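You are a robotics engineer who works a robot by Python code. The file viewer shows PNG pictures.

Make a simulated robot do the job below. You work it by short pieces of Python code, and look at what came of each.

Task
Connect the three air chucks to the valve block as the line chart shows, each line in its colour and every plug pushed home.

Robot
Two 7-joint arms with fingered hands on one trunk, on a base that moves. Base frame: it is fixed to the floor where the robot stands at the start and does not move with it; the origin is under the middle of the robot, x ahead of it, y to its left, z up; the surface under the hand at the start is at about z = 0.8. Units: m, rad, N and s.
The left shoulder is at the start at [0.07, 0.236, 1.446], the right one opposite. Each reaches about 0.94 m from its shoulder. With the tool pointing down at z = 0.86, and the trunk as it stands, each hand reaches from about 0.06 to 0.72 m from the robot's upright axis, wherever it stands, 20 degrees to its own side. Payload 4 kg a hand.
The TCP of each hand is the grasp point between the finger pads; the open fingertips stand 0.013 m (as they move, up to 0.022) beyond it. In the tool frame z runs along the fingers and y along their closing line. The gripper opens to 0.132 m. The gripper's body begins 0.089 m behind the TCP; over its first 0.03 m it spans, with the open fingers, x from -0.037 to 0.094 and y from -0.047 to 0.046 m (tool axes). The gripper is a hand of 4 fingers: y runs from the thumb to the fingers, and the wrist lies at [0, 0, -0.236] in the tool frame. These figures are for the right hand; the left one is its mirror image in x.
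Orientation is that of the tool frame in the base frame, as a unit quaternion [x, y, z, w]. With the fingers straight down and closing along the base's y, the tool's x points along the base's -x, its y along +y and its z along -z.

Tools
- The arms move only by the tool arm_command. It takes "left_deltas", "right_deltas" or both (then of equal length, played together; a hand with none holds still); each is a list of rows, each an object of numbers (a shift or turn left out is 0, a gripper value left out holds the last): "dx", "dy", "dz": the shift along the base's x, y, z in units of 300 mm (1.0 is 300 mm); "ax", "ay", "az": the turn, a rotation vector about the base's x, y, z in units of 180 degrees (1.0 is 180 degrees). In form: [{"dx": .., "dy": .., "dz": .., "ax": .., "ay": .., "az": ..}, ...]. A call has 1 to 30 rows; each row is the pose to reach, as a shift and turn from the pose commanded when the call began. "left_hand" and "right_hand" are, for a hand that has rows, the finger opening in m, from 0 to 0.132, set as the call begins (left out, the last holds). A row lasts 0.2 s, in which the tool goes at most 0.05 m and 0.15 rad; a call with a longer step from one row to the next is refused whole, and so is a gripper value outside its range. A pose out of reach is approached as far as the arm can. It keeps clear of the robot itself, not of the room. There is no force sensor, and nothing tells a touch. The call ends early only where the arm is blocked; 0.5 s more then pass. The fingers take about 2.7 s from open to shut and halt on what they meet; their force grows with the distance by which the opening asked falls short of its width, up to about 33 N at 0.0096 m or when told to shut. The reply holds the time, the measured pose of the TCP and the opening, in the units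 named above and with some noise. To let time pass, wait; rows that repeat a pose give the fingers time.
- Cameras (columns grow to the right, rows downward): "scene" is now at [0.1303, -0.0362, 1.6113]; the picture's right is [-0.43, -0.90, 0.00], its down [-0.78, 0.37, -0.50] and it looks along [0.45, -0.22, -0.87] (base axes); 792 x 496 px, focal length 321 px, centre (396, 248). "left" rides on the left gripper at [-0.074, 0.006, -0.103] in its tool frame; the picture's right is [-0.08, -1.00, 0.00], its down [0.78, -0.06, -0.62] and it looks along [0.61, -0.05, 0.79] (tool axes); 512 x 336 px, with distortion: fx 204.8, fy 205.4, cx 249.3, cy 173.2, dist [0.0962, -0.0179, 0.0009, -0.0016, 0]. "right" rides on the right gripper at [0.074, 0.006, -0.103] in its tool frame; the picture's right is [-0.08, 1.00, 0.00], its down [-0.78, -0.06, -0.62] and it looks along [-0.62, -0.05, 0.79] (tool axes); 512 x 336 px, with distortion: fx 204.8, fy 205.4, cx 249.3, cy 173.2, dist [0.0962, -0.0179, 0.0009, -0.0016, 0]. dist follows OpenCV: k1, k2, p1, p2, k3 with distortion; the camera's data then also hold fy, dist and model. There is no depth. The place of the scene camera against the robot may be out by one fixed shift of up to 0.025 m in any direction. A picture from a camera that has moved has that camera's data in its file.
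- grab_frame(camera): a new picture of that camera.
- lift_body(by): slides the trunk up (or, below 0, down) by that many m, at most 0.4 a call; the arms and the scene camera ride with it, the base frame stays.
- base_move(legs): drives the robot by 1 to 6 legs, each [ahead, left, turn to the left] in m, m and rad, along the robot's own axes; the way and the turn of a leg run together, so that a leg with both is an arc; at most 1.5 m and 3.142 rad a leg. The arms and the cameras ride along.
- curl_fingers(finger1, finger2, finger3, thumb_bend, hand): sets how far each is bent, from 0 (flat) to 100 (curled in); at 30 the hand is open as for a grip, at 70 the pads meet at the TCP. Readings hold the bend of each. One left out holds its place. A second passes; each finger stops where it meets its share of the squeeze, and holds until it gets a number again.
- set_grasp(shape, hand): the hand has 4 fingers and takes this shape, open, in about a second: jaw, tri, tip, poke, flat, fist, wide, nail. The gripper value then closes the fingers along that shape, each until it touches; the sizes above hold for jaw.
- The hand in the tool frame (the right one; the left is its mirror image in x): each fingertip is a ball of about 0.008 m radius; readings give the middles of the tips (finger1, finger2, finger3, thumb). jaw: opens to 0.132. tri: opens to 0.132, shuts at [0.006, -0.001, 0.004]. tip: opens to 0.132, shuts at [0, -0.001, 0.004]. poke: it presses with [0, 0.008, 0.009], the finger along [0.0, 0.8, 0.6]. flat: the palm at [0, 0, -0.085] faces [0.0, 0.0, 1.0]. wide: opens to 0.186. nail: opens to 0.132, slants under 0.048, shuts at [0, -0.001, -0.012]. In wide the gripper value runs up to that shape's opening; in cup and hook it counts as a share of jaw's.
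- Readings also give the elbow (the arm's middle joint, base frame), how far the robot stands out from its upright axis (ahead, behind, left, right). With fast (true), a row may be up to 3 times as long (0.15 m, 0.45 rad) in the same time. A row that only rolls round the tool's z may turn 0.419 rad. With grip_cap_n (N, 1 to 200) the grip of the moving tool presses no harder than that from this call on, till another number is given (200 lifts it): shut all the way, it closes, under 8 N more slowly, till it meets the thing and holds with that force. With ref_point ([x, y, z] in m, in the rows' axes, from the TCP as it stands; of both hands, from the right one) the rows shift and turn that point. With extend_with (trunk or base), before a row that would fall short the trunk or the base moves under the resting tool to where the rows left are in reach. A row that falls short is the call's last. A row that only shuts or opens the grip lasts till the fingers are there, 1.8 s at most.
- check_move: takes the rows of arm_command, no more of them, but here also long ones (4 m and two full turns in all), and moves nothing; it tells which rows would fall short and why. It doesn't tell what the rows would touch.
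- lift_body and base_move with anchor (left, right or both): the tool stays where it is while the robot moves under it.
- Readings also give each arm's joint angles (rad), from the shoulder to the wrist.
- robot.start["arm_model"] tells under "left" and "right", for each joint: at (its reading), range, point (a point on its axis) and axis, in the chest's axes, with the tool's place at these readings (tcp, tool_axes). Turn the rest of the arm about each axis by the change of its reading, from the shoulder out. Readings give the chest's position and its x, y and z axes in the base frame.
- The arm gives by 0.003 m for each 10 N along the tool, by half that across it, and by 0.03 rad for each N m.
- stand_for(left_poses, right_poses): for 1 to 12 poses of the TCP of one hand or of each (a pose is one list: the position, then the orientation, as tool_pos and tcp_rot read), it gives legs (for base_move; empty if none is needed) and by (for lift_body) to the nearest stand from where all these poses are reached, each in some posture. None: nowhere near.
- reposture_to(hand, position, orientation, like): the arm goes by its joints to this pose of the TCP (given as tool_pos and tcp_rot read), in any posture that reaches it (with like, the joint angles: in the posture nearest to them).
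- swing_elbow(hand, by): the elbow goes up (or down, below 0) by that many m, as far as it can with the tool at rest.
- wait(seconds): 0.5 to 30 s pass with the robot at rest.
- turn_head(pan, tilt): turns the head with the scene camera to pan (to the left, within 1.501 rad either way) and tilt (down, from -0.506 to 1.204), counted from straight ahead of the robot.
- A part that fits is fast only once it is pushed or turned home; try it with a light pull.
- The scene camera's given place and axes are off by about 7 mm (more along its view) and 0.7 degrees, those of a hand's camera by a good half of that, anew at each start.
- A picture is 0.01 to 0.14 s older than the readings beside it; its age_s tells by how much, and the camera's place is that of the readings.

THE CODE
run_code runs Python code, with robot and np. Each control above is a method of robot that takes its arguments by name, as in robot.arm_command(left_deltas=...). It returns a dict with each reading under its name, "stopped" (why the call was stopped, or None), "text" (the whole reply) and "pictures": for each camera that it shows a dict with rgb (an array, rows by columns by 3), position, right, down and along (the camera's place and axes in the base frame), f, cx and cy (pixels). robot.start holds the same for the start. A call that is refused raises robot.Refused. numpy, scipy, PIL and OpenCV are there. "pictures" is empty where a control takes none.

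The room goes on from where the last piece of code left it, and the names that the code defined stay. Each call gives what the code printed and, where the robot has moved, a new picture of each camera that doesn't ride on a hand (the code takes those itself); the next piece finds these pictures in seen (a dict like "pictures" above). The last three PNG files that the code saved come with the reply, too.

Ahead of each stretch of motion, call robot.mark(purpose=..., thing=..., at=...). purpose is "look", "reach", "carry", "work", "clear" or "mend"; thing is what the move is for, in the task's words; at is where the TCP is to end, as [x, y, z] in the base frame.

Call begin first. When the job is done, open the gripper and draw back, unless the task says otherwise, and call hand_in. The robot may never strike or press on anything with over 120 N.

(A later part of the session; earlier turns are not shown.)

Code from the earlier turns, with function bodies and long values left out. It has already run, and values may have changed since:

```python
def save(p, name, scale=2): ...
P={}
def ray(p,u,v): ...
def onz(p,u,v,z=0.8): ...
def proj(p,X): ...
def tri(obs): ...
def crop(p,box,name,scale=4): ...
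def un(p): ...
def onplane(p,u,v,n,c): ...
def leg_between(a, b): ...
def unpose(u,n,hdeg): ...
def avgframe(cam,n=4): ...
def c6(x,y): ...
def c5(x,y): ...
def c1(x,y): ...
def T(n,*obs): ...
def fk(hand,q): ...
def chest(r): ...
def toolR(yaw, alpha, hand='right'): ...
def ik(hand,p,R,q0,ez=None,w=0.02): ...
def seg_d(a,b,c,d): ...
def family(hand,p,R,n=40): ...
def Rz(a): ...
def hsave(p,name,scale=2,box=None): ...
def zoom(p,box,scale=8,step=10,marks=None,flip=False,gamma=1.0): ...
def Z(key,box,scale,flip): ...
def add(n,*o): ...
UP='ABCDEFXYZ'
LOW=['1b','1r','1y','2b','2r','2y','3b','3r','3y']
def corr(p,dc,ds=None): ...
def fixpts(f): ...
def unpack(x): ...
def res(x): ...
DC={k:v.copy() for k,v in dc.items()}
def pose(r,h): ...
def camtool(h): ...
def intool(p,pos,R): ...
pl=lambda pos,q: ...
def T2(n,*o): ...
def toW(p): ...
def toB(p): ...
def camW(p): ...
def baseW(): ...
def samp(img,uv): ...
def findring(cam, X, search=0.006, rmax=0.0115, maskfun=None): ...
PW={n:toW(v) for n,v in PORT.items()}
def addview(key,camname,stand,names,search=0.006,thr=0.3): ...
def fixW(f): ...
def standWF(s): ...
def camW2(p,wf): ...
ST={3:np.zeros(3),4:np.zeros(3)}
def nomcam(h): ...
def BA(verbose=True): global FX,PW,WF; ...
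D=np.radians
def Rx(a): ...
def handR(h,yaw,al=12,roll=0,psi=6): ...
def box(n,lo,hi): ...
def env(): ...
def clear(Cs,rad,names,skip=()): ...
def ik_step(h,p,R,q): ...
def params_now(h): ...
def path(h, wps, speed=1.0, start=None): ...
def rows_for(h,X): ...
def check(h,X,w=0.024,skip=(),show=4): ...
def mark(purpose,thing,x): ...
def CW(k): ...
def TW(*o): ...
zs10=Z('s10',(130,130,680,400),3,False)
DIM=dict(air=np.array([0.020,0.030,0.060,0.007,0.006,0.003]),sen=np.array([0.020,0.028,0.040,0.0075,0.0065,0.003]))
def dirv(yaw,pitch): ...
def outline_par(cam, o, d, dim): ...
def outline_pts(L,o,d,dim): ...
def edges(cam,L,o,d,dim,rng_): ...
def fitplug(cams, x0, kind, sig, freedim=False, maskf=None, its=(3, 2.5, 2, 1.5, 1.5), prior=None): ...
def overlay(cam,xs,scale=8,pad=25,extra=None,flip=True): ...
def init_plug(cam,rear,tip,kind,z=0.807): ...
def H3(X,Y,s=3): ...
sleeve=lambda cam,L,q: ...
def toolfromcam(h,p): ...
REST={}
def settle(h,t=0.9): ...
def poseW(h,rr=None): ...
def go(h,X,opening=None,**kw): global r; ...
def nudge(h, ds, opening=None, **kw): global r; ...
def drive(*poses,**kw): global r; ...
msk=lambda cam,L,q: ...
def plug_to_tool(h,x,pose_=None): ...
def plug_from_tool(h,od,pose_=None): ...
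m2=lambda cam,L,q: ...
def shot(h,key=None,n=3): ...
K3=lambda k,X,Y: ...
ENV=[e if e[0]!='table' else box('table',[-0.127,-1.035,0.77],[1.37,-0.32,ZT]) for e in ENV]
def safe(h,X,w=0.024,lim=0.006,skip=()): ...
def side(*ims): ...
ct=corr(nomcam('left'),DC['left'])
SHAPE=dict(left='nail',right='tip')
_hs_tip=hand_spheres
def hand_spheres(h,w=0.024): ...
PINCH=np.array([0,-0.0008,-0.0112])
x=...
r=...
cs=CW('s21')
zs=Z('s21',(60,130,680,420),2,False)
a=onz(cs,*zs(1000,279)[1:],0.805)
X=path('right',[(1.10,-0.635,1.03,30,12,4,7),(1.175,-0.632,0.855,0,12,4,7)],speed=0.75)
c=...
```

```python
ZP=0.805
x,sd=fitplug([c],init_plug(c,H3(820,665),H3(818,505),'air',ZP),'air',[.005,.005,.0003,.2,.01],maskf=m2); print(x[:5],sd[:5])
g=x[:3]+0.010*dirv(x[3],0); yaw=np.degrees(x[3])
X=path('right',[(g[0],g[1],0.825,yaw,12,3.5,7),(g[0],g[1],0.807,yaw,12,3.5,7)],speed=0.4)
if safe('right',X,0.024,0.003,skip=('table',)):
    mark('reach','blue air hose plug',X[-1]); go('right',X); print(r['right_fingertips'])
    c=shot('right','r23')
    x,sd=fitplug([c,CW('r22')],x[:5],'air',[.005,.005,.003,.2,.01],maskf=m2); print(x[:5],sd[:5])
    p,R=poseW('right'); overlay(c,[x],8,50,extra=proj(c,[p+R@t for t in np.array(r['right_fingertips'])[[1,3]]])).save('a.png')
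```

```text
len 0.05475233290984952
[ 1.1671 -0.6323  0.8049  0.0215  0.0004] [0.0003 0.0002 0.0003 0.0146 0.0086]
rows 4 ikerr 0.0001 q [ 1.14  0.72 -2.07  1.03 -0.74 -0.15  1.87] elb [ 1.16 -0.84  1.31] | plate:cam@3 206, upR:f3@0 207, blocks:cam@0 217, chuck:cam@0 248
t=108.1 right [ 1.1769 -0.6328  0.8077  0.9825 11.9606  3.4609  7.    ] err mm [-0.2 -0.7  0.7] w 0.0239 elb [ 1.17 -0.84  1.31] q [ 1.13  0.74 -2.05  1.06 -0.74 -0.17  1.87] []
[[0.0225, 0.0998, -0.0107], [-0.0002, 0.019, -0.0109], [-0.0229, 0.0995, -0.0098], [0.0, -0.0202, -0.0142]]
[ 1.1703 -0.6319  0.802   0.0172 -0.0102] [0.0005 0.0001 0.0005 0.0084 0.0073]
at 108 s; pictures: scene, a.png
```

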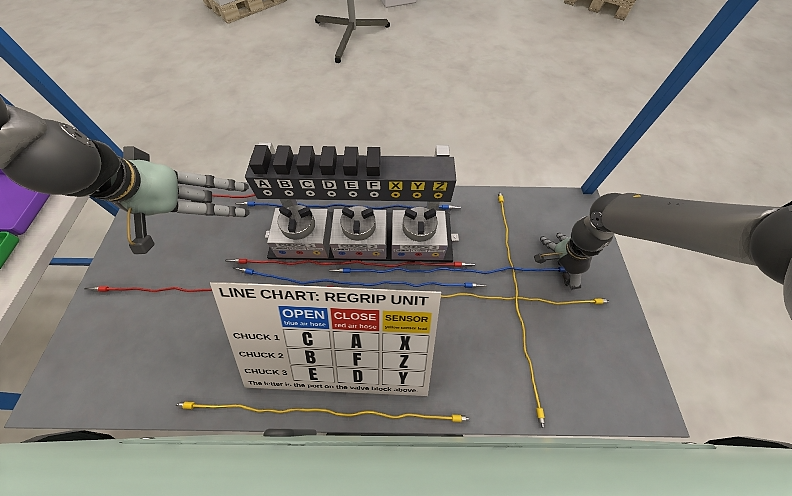

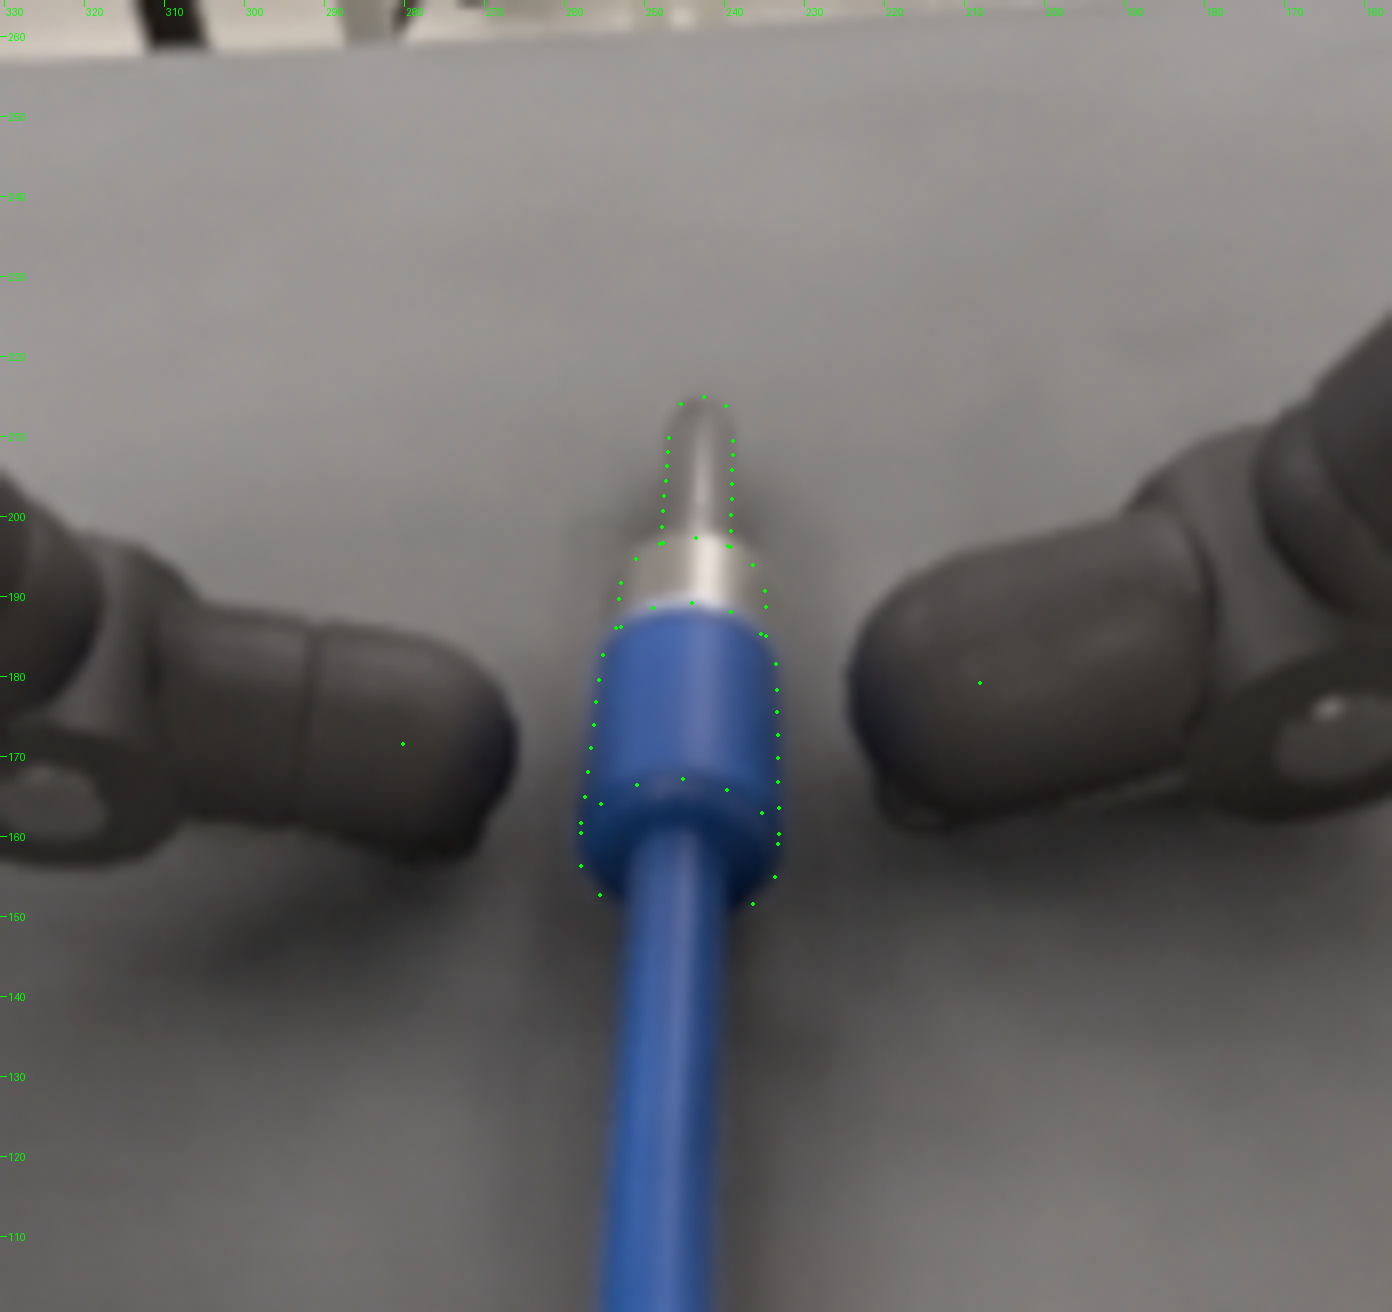

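```python
nudge('right',[(0.0015,0.0005,-0.0015)]); print(r['right_fingertips'])
nudge('right',[(0,0,0)],opening=0.0,grip_cap_n=5); print(r['right_fingertips'])
if r['right_grip_width']>0.016: nudge('right',[(0,0,0)]*2)
c=shot('right','r24'); i1=zoom(c,(190,135,310,230),6,flip=True,gamma=0.7)
mark('carry','blue air hose plug',[1.18,-0.63,0.84])
nudge('right',[(0,0,0.008),(0,0,0.016),(0.001,0,0.024),(0.003,0,0.032)]); print(r['right_fingertips'])
c=shot('right','r25'); i2=zoom(c,(190,135,310,230),6,flip=True,gamma=0.7)
side(i1,i2).save('a.png')
```

```text
t=108.4 right [ 1.1772 -0.633   0.8084  1.1368 12.0295  3.2312  7.    ] asked [ 1.5  0.5 -1.5] moved [ 0.4 -0.1  0.7] w 0.0239 None []
[[0.0225, 0.0998, -0.0107], [-0.0002, 0.019, -0.0109], [-0.0229, 0.0995, -0.0098], [0.0, -0.0202, -0.0142]]
t=109.9 right [ 1.1775 -0.6317  0.8095  1.073  11.8922  3.7203  7.    ] asked [0 0 0] moved [0.3 1.3 1.1] w 0.0105 None []
[[0.0229, 0.0979, -0.0081], [0.0004, 0.0109, -0.0107], [-0.0225, 0.092, -0.0055], [0.0001, -0.0158, -0.0151]]
t=111.4 right [ 1.1818 -0.6309  0.8395  1.1043 12.0833  3.4046  7.    ] asked [ 3.  0. 32.] moved [ 4.2  0.8 30.1] w 0.0086 None []
[[0.0233, 0.0925, -0.0037], [0.0002, 0.0107, -0.0105], [-0.0224, 0.089, -0.0025], [0.0, -0.0159, -0.0131]]
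at 111 s; pictures: scene, a.png
```

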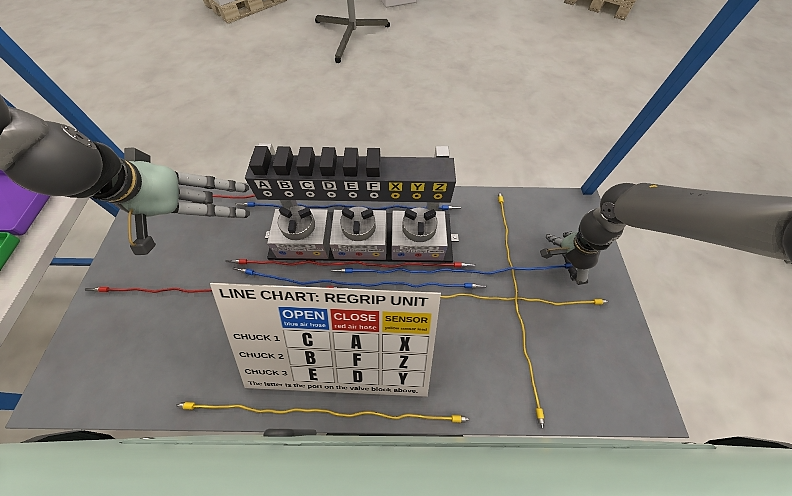

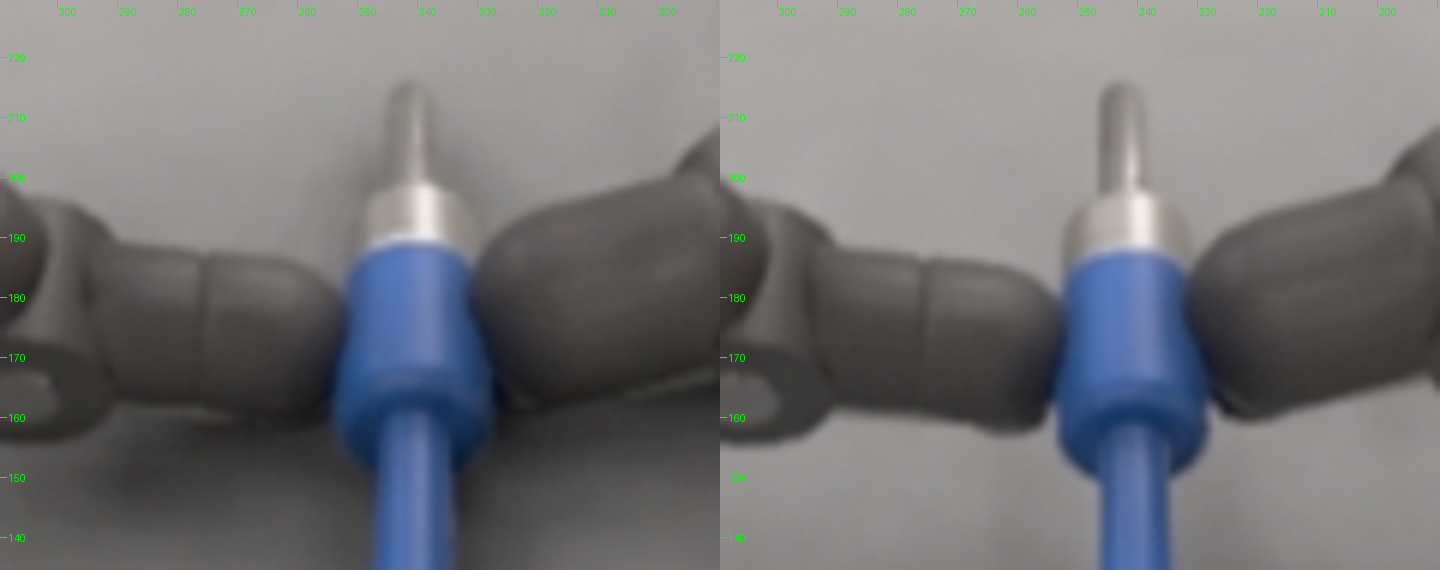

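```python
r=robot.wait(seconds=2); REST.clear(); print(r['right_grip_width'],r['right_fingertips'])
c=shot('right','r26'); i1=zoom(c,(190,135,310,230),6,flip=True,gamma=0.7)
nudge('right',[(0,0,0)]*3,grip_cap_n=15); print(r['right_fingertips'])
c=shot('right','r27'); i2=zoom(c,(190,135,310,230),6,flip=True,gamma=0.7)
side(i1,i2).save('a.png')
```

```text
0.0086 [[0.0233, 0.0925, -0.0037], [0.0002, 0.0107, -0.0105], [-0.0224, 0.089, -0.0025], [0.0, -0.0159, -0.0131]]
t=114.5 right [ 1.1818 -0.631   0.8392  1.1003 12.0833  3.3831  7.    ] asked [0 0 0] moved [-0.1 -0.1 -0.1] w 0.0078 None []
[[0.0227, 0.0871, 0.0002], [0.0002, 0.0107, -0.0105], [-0.0231, 0.0794, 0.003], [0.0, -0.0159, -0.0131]]
at 114 s; pictures: scene, a.png
```

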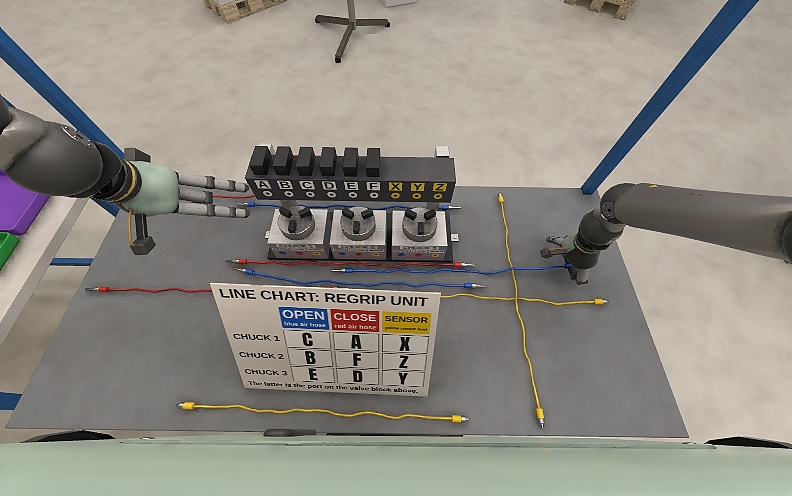

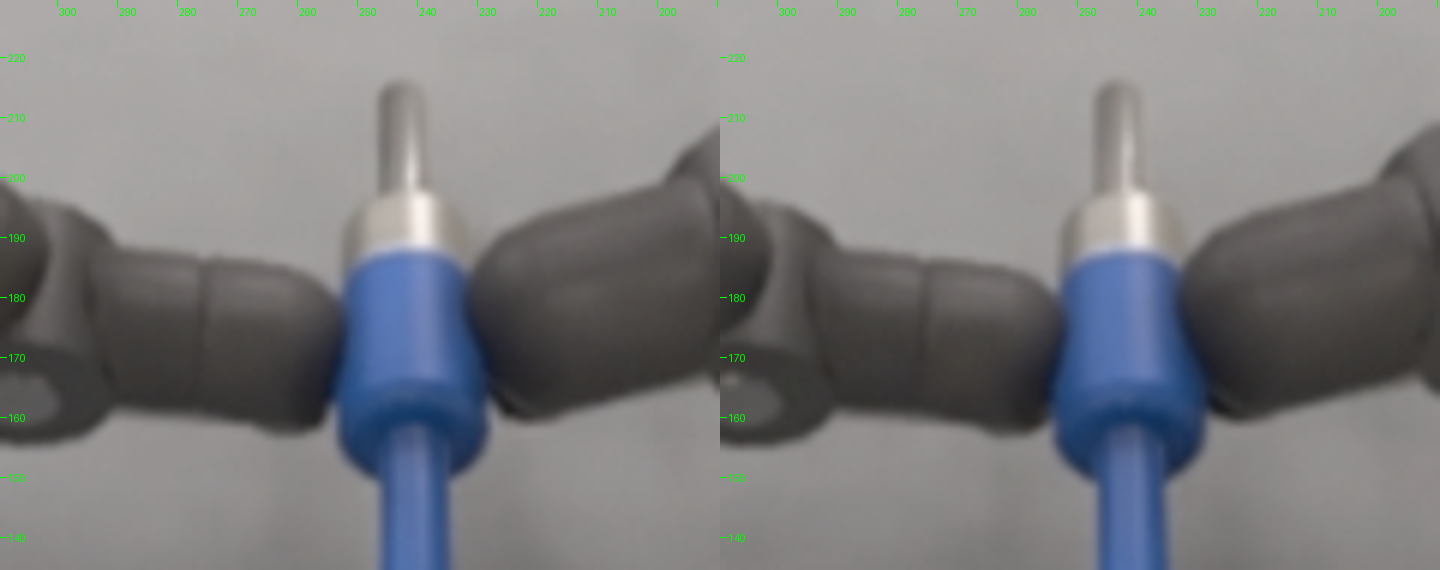

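```python
def inhand_mask(cam,L,q):
    v=samp(cam['rgb'].astype(float),q)
    return np.where(L[:,0]==0,np.where(L[:,3]==1,0.7,0.5),np.where(L[:,3]==1,0.8,0.4))
def fit_inhand(h,c,kind,od=None,depth_sig=0.001):
    p,R=poseW(h)
    if od is None:
        d=R@handR(h,0,12,3.5,7).T@[1,0,0.]; od=(PINCH+[0,0,0.004]-0.009*R.T@d,R.T@d)
    x0=plug_from_tool(h,od)
    def prior(y):
        o,d=plug_to_tool(h,y,(p,R)); t=(0-o[0])/d[0]; return [((o+t*d)[2]-ZIN[h])/depth_sig]
    x,sd=fitplug([c],x0,kind,[.004,.004,.004,.15,.1],maskf=inhand_mask,prior=prior)
    od=plug_to_tool(h,x,(p,R)); t=-od[0][0]/od[1][0]
    print('in hand: s',round(t,4),'at',od[0]+t*od[1],'alpha',round(np.degrees(np.arctan2(od[1][2],abs(od[1][0]))),1),'psi',round(np.degrees(-np.arcsin(od[1][1])),1),'| W',x[:3],np.round(np.degrees(x[3:5]),1),'sd',np.round(sd[:5]*1000,1))
    return x,od
ZIN=dict(right=-0.007,left=-0.007)
ims=[]
for k,sg in(('r27',0.001),('r27',0.01)):
    x,od=fit_inhand('right',CW(k),'air',depth_sig=sg); ims.append(overlay(CW(k),[x],8,20))
side(*ims).save('a.png')
_hs_nail=hand_spheres
HOLD=dict(left=False,right=True)
def hand_spheres(h,w=0.024):
    A,names=_hs_nail(h,w)
    if HOLD[h]:
        A=A.copy(); s_=1 if h=='right' else -1
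        for j,xx,ty in((24,0.023,0.085),(36,-0.023,0.078)):
            pts=[(xx*s_,ty,0.002,.008),(xx*s_,ty-0.011,-0.017,.010),(xx*s_,0.054,-0.047,.012),(xx*s_,0.033,-0.085,.012)]
            A[j:j+12]=[np.array(a)*(1-t)+np.array(b)*t for a,b in zip(pts,pts[1:]) for t in np.linspace(0,1,4)]
    return A,names
def static_clear(h,x,w=0.012,extra=()):
    A,names=hand_spheres(h,w); R=handR(h,*x[3:]); Cs=A[:,:3]@R.T+x[:3]-R@PINCH
    global ENV
    E0=ENV; ENV=E0+list(extra); o=sorted(clear(Cs,A[:,3],names)); ENV=E0
    return ', '.join(f"{n}:{p_} {d*1000:.0f}" for d,n,p_ in o[:5])
def plugbox(n): return box('plug'+n,PW[n]+[-.006,-.032,-.006],PW[n]+[.006,0,.006])
for port,nb in(('3b',['2y','2r']),('2b',['1y']),('D',['C','B'])):
  for al,ro,ps in[(12,20,7),(12,28,7),(15,24,10)]:
    print(port,al,ro,ps,static_clear('right',np.r_[PW[port]+[0,-0.021,0.003],90,al,ro,ps],extra=[plugbox(k) for k in nb]),'|| pre',static_clear('right',np.r_[PW[port]+[0,-0.058,0.003],90,al,ro,ps])[:60])
```

```text
in hand: s 0.0091 at [ 0.     -0.0021 -0.0058] alpha 12.4 psi 3.5 | W [ 1.174  -0.6326  0.8339] [ 4.7 -0.1] sd [ 0.9  0.2  0.8  6.5 11.6]
in hand: s 0.0075 at [ 0.     -0.0023 -0.0038] alpha 11.1 psi 3.5 | W [ 1.176  -0.6324  0.8318] [4.5 1.2] sd [ 1.2  0.2  1.   6.6 12.6]
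3b 12 20 7 blocks:f3 -2, chuck:box 6, plug2y:f3 10, chuck:f3 19, plate:thumb 21 || pre table:thumb 28, blocks:f3 35, chuck:box 36, chart:wrist 46, 
3b 12 28 7 blocks:f3 -2, chuck:box 1, chuck:f3 16, plate:thumb 16, plug2y:f3 20 || pre table:thumb 23, blocks:f3 35, chuck:box 35, plate:thumb 46, 
3b 15 24 10 blocks:f3 1, chuck:box 9, plug2y:f3 16, plate:thumb 18, chuck:f3 20 || pre table:thumb 25, blocks:f3 38, chart:wrist 41, chuck:box 42, 
2b 12 20 7 blocks:f3 -2, chuck:box 6, plug1y:f3 10, chuck:f3 19, plate:thumb 21 || pre table:thumb 28, blocks:f3 35, chuck:box 36, chart:wrist 42, 
2b 12 28 7 blocks:f3 -2, chuck:box 1, chuck:f3 16, plate:thumb 16, plug1y:f3 20 || pre table:thumb 23, blocks:f3 35, chuck:box 35, chart:wrist 45, 
2b 15 24 10 blocks:f3 1, chuck:box 9, plug1y:f3 16, plate:thumb 18, chuck:f3 20 || pre table:thumb 25, chart:wrist 34, blocks:f3 38, chuck:box 42, 
D 12 20 7 bar:f3 -3, plugC:f2 4, solenoids:palm 5, plugB:f3 12, postL:f3 73 || pre bar:f3 34, solenoids:box 35, chart:cam 74, chuck:thumb 76, p
D 12 28 7 bar:f3 -3, solenoids:palm 5, plugC:f2 9, plugB:f1 21, chuck:thumb 70 || pre solenoids:box 32, bar:f3 34, chuck:thumb 71, chart:cam 72, p
D 15 24 10 bar:f3 1, plugC:f2 6, solenoids:palm 9, plugB:f3 19, chuck:thumb 72 || pre bar:f3 38, solenoids:box 39, chart:cam 67, chuck:thumb 73, p
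at 114 s; pictures: a.png
```

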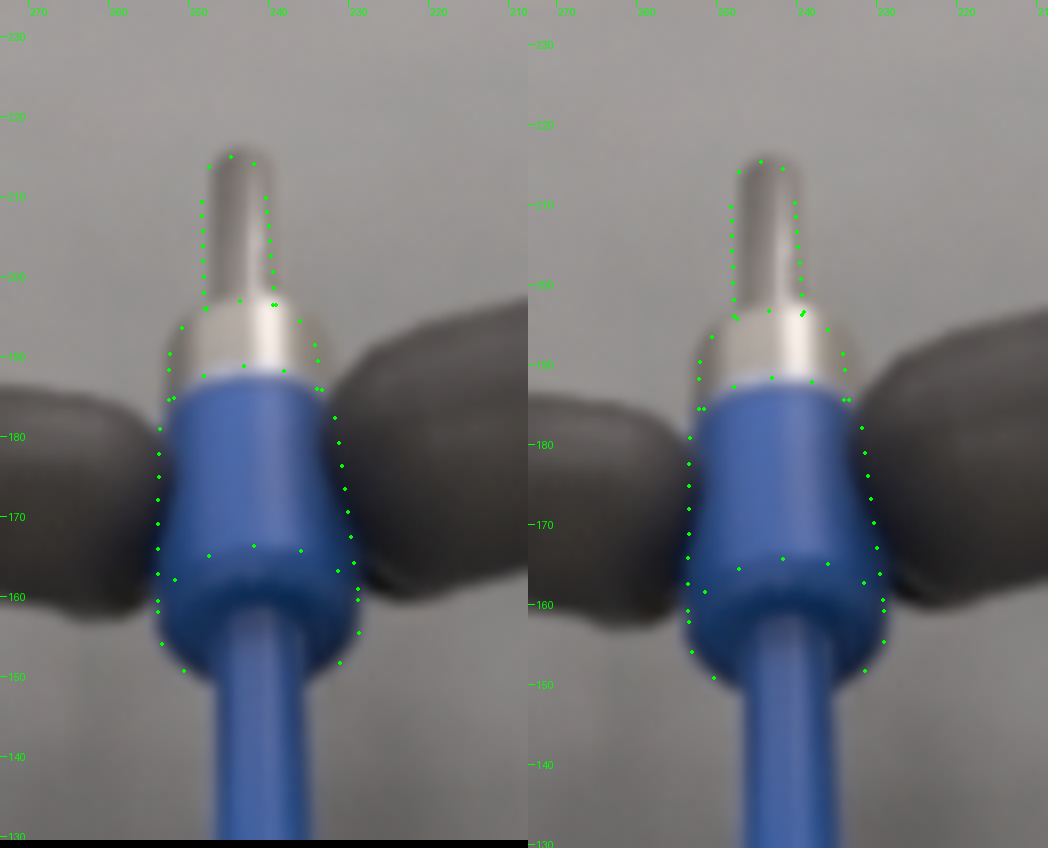

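```python
_hs_hold=hand_spheres
INH=dict(right=od,left=None); KIND=dict(right='air',left='air')
def hand_spheres(h,w=0.024):
    A,names=_hs_hold(h,w)
    if HOLD[h]:
        o,d=INH[h]; L=DIM[KIND[h]][2]
        A=np.vstack([A,[[*(o+d*s_),rr] for s_,rr in((0.01,.007),(0.024,.006),((L+0.03)/2,.003),(L-0.003,.003))]]); names=names+['plug']*4
    return A,names
Xa=path('right',[(1.29,-0.625,0.98,10,20,3,5),(1.33,-0.58,1.24,40,40,3,5),(1.30,-0.53,1.45,70,50,3,5)])
Xb=path('right',[(1.17,-0.555,1.33,80,42,6,5),(0.95,-0.63,1.10,90,18,14,5),(0.84,-0.665,0.96,90,12,20,5),(0.735,-0.676,0.848,90,12,24,5)],start=Xa[-1])
if safe('right',np.vstack([Xa,Xb]),0.012):
    mark('carry','blue air hose',Xa[-1]); go('right',Xa)
    c=shot('right','r28'); hsave(P['r28'],'r.png',2)
```

```text
rows 37 ikerr 0.0 q [ 1.16  0.42 -2.1   1.51 -0.35 -0.28  0.87] elb [ 1.07 -0.8   1.3 ] | blocks:plug@34 11, chuck:plug@33 19, table:thumb@36 27, plate:plug@36 34
t=118.3 right [ 1.3002 -0.5298  1.4481 70.1416 50.0094  3.1591  5.    ] err mm [ 0.2  0.2 -1.9] w 0.0064 elb [ 1.29 -1.    1.51] q [ 2.33  1.35 -1.82  1.55 -1.25 -0.18  0.41] []
at 122 s; pictures: scene, r.png
```

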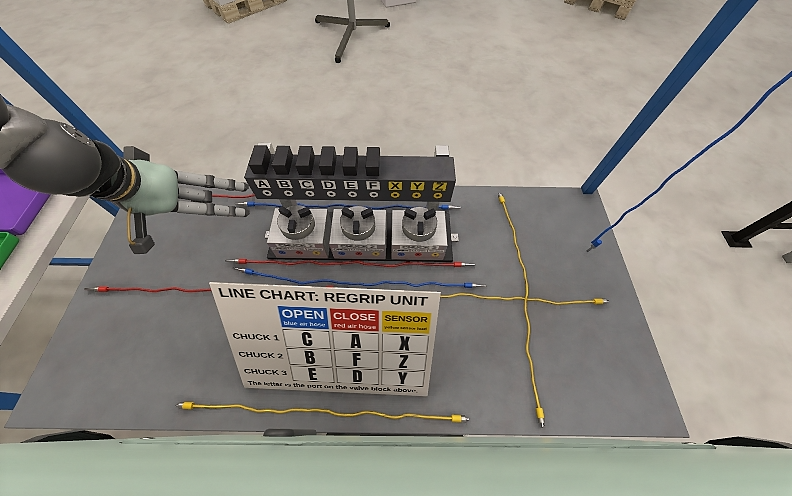

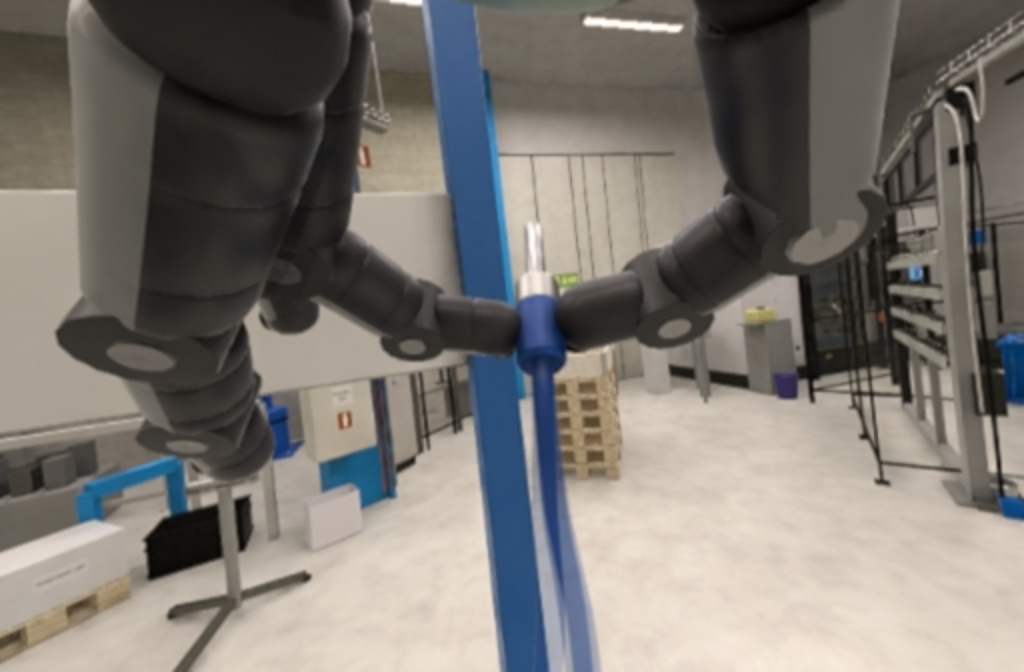

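```python
print(r['right_fingertips'],r['right_bend'])
c=shot('right','r28',1)
side(zoom(CW('r27'),(190,135,310,240),6,flip=True,gamma=0.7),zoom(c,(190,135,310,240),6,flip=True,gamma=0.7)).save('a.png')
cs=shot('scene','s28',1); zoom(cs,(560,200,640,280),8).save('b.png')
```

```text
[[0.0226, 0.0777, 0.0039], [0.0, 0.0095, -0.0101], [-0.0234, 0.0773, 0.0037], [0.0003, -0.0154, -0.0132]] [27.0, 73.0, 27.0, 90.0]
at 125 s; pictures: a.png, b.png
```

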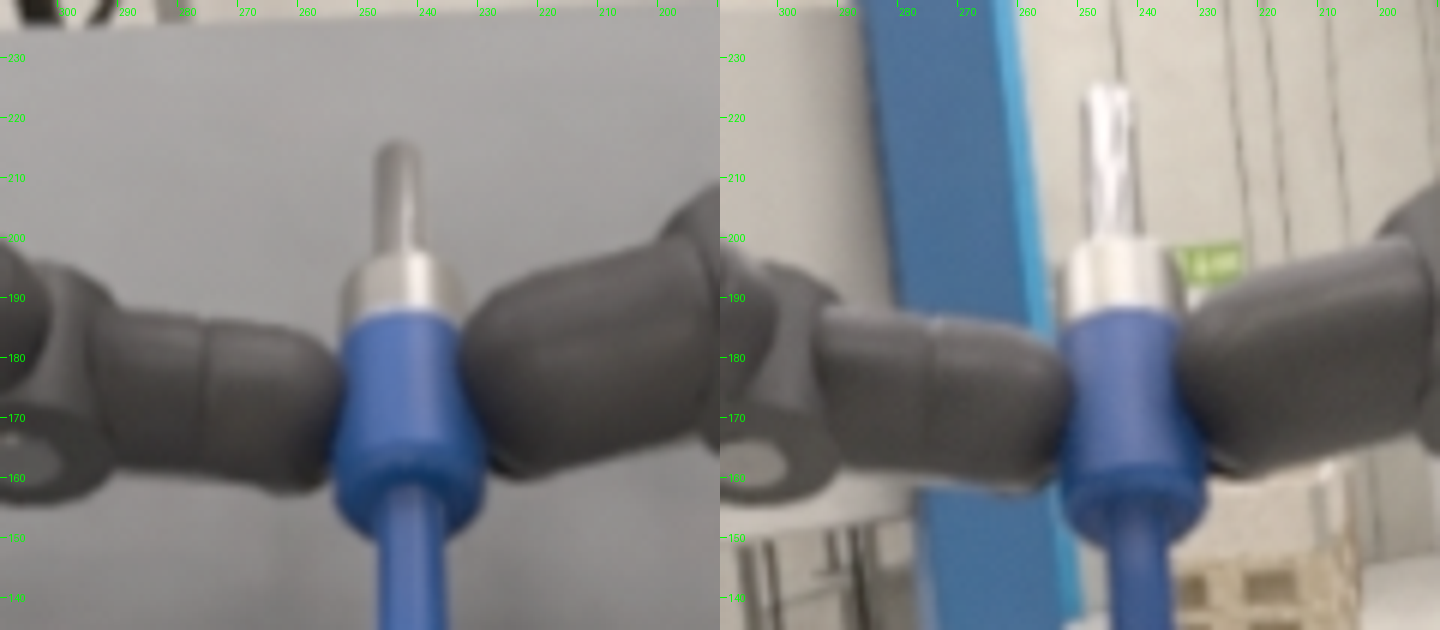

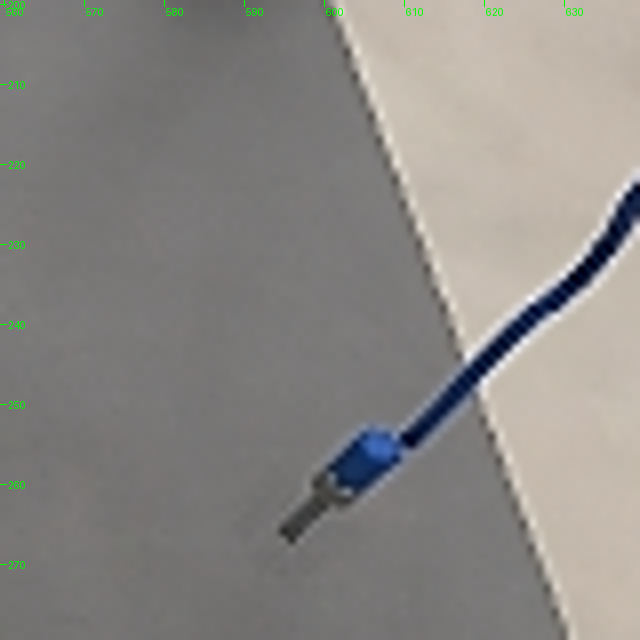

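```python
ZIN['right']=-0.005
o0,d0=INH['right']; d1=toolR(0,D(1)).T@Rz(-D(4))@[1,0,0.]
x,od=fit_inhand('right',c,'air',od=(o0+0.009*d0-0.009*d1,d1),depth_sig=0.002); overlay(c,[x],6,20).save('a.png'); INH['right']=od
Xb=path('right',[(1.17,-0.555,1.33,80,40,6,4),(0.95,-0.63,1.10,90,14,14,4),(0.84,-0.668,0.96,90,4,20,4),(0.735,-0.678,0.848,90,2,24,4)])
if safe('right',Xb,0.012):
    mark('carry','blue air hose',Xb[-1]); go('right',Xb)
    c=shot('right','r29'); hsave(P['r29'],'r.png',3)
```

```text
in hand: s 0.0075 at [ 0.     -0.0028 -0.0036] alpha 1.6 psi 3.2 | W [ 1.3014 -0.5292  1.4375] [66.9 48.2] sd [ 0.5  1.3  0.2  8.7 12.8]
rows 20 ikerr 0.0 q [ 1.19  0.37 -2.06  1.39 -0.52 -0.05  0.91] elb [ 1.05 -0.79  1.3 ] | blocks:plug@17 15, chuck:plug@16 23, table:thumb@19 27, plate:plug@19 34
t=133.8 right [ 0.7337 -0.6786  0.8489 90.0157  2.015  23.937   4.    ] err mm [-1.3 -0.6  0.9] w 0.0058 elb [ 1.06 -0.79  1.3 ] q [ 1.18  0.38 -2.06  1.41 -0.51 -0.07  0.91] []
at 134 s; pictures: scene, a.png, r.png
```

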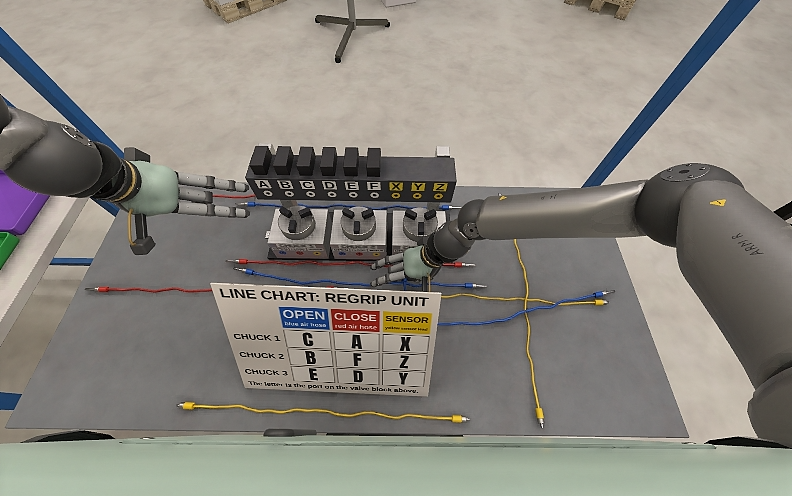

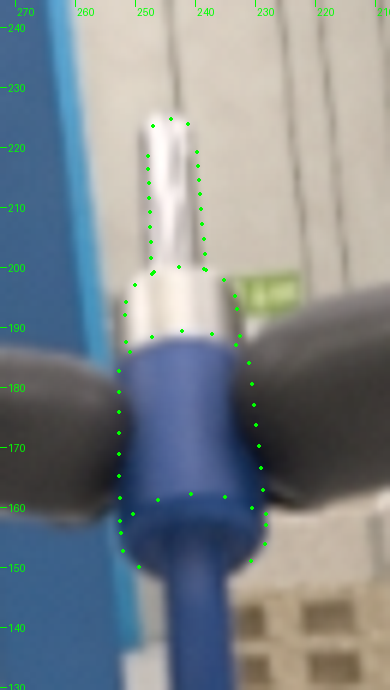

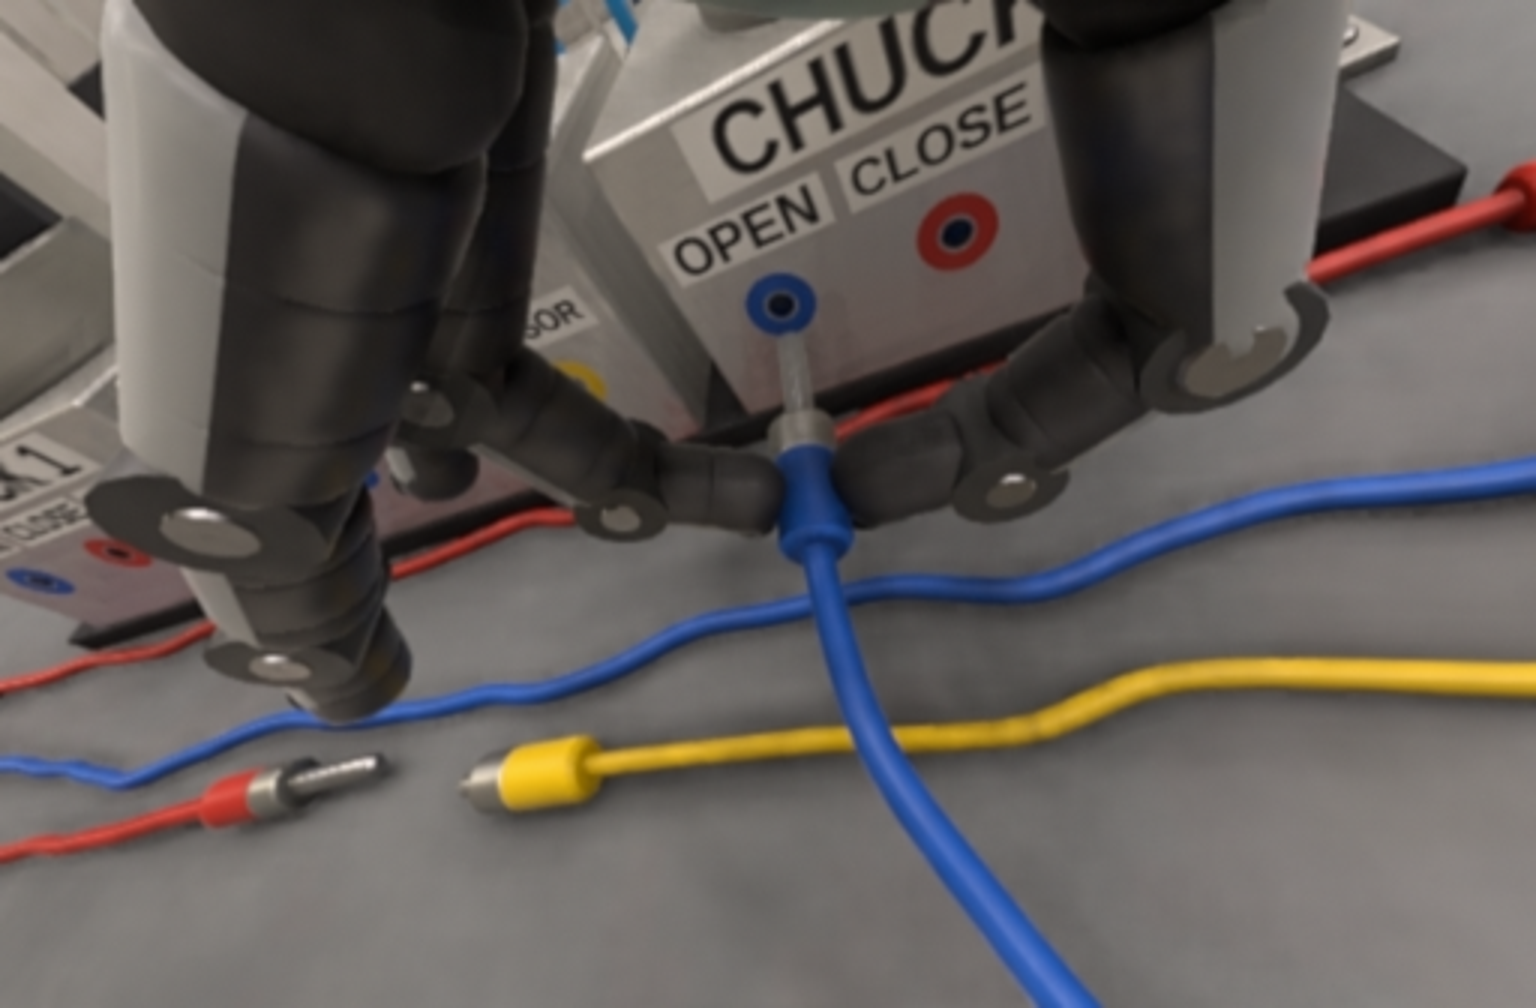

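```python
addview('r29','right',5,['3b','3r','1r'],0.005); BA()
c=CW('r29'); x,od=fit_inhand('right',c,'air',od=INH['right'],depth_sig=0.002)
tip=x[:3]+DIM['air'][2]*dirv(*x[3:5]); print('tip',tip,'port',PW['3b'],tip-PW['3b'])
zoom(c,(215,140,280,250),12,flip=True,gamma=0.7).save('a.png')
overlay(c,[x],10,14,extra=proj(c,[PW['3b']])).save('b.png')
```

```text
3b [-3.2  0.3] 0.03 | 3r [-3.6  0.4] 0.01 | 1r [-2.4  0. ] 0.26 | 
scene [ -7.3  -8.8   2.8 -17.3   4.6 -12.8] +- [1.9 2.7 1.9 3.4 2.5 2.6]
right [ 1.7  1.4  4.3 -3.1  1.8 -2.1] +- [0.6 0.5 1.2 2.2 2.3 1.8]
left [-1.   0.3 -3.2  3.7  0.7 -3.9] +- [0.6 0.7 0.8 2.5 2.4 1.8]
FX [-0.5595  1.0332  0.048   0.8434  0.16    0.0461] [0.5 1.  0.1 1.  0.3 0.1]
stand [-3.3  8.1  3.5] rms 0.59
in hand: s 0.0082 at [ 0.     -0.0028 -0.0037] alpha 0.1 psi -0.1 | W [ 0.7349 -0.6867  0.8407] [93.1  3.4] sd [ 0.4  0.9  1.   7.9 12.9]
tip [ 0.7318 -0.6278  0.8443] port [ 0.7299 -0.61    0.8434] [ 0.0019 -0.0178  0.0009]
at 134 s; pictures: a.png, b.png
```

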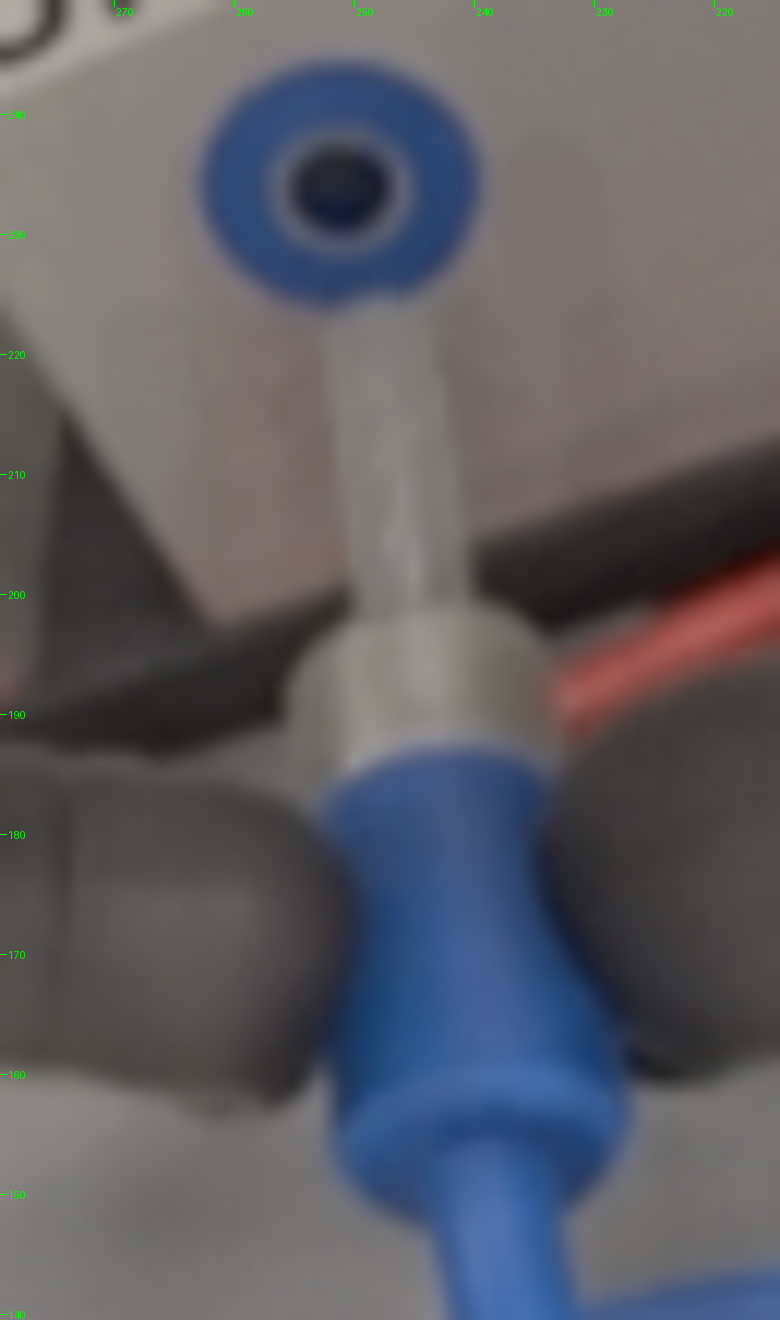

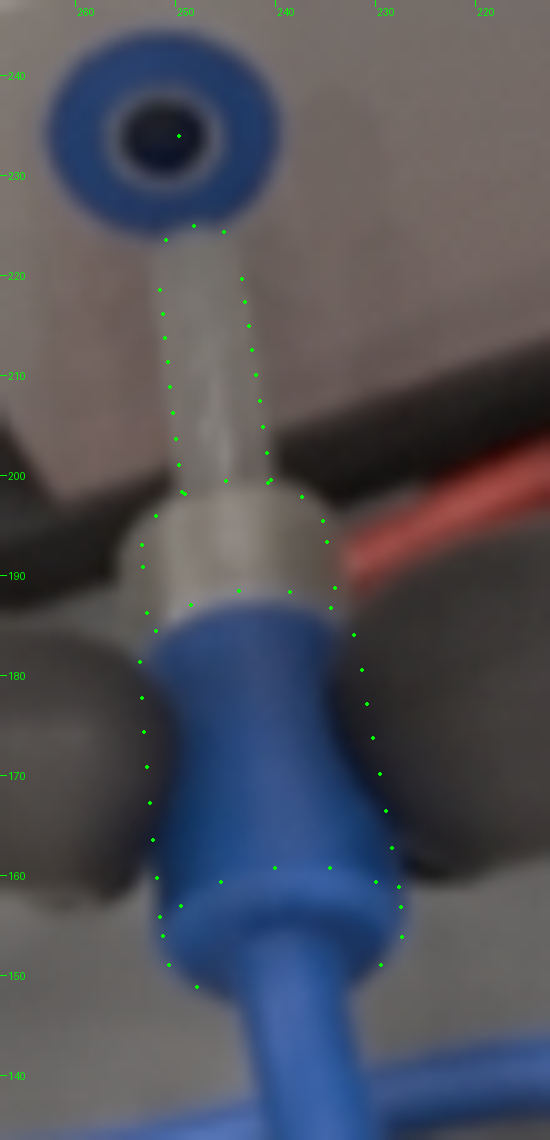

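```python
# far box corners
a=intool(corr(P['scene'],DC['scene']),*pose(robot.start,'left'))
pl7=P['l7']; n_=nomcam('left'); Rn=np.stack([n_['right'],n_['down'],n_['along']],1); Rc=np.stack([pl7['right'],pl7['down'],pl7['along']],1); R7=Rc@Rn.T
b=intool(corr(P['s7'],DC['scene']),pl7['position']-R7@n_['position'],R7)
print('box top',tri([(a,217.5,213.5),(b,227,188)]),'bottom',tri([(a,227.5,227),(b,236.3,198.5)]))
# chuck jaw top front, cylinder top front
zl10=Z('l10',(0,0,512,336),2,True); zr10=Z('r10',(0,0,512,336),2,True)
print('jaw1 top front',TW(zl10(653,468),zs10(613,254)),'jaw3',TW(zr10(443,488),zs10(988,257)))
print('cyl top front 1',onplane(CW('l10'),*zl10(648,484)[1:],np.array([1,0,0.]),0.456),'bottom',onplane(CW('l10'),*zl10(648,502)[1:],np.array([1,0,0.]),0.456))
print('solenoid A top front',TW(zl10(643,246),zs10(539,63)),'bottom',TW(zl10(641,281),zs10(541,92)))
noside=lambda cam,L,q:np.where(L[:,0]==0,1,np.where(L[:,3]==1,1,0.0))
DIM['air']=np.array([0.020,0.030,0.060,0.007,0.007,0.0033])
for ks,x0 in((('l14','l15'),[0.5341,-0.6956,0.8025,0.04,0]),(('l14','l16','l17'),[0.3035,-0.62,0.805,3.135,0]),(('r22','r23'),[1.1703,-0.6319,0.802,0.017,0])):
    y,sd=fitplug([CW(k) for k in ks],np.array(x0),'air',[.005,.005,.005,.2,.01],maskf=noside,freedim=True); print(y)
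y,sd=fitplug([c],init_plug(c,H3(590,767),H3(462,786),'sen',0.804),'sen',[.005,.005,.0003,.2,.01],maskf=noside,freedim=True); print(y); overlay(c,[y],10,10).save('a.png')
```

```text
box top (array([ 0.0419,  0.0092, -0.1519]), [0.006742393309731848, 0.006742393309731879]) bottom (array([ 0.0422,  0.0097, -0.1225]), [0.006311880685225997, 0.006311880685225987])
jaw1 top front (array([ 0.4559, -0.5886,  0.9328]), [0.0010176419949317356, 0.001017641994931721]) jaw3 (array([ 0.7752, -0.5874,  0.9329]), [0.0009736129882865475, 0.0009736129882864237])
cyl top front 1 [ 0.456  -0.5899  0.9101] bottom [ 0.456  -0.6002  0.9002]
solenoid A top front (array([ 0.4238, -0.5386,  1.1041]), [0.0017956645030594066, 0.0017956645030593606]) bottom (array([ 0.4237, -0.5503,  1.0854]), [0.0001757994570726668, 0.000175799457072575])
[ 0.5347 -0.6955  0.8026  0.0168 -0.0073  0.0187  0.0284  0.0593  0.0069
  0.0072  0.0001]
[ 0.3025 -0.6201  0.8058  3.1629 -0.0003  0.0188  0.0279  0.0584  0.0066
  0.0066  0.0016]
[ 1.1695 -0.6318  0.8032  0.019   0.0068  0.0207  0.0323  0.0601  0.0067
  0.0051  0.0023]
len 0.03976756564416639
[ 0.6588 -0.7057  0.804   3.1232 -0.0012  0.0192  0.0311  0.0377  0.0069
  0.0043 -0.0005]
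at 134 s; pictures: a.png
```

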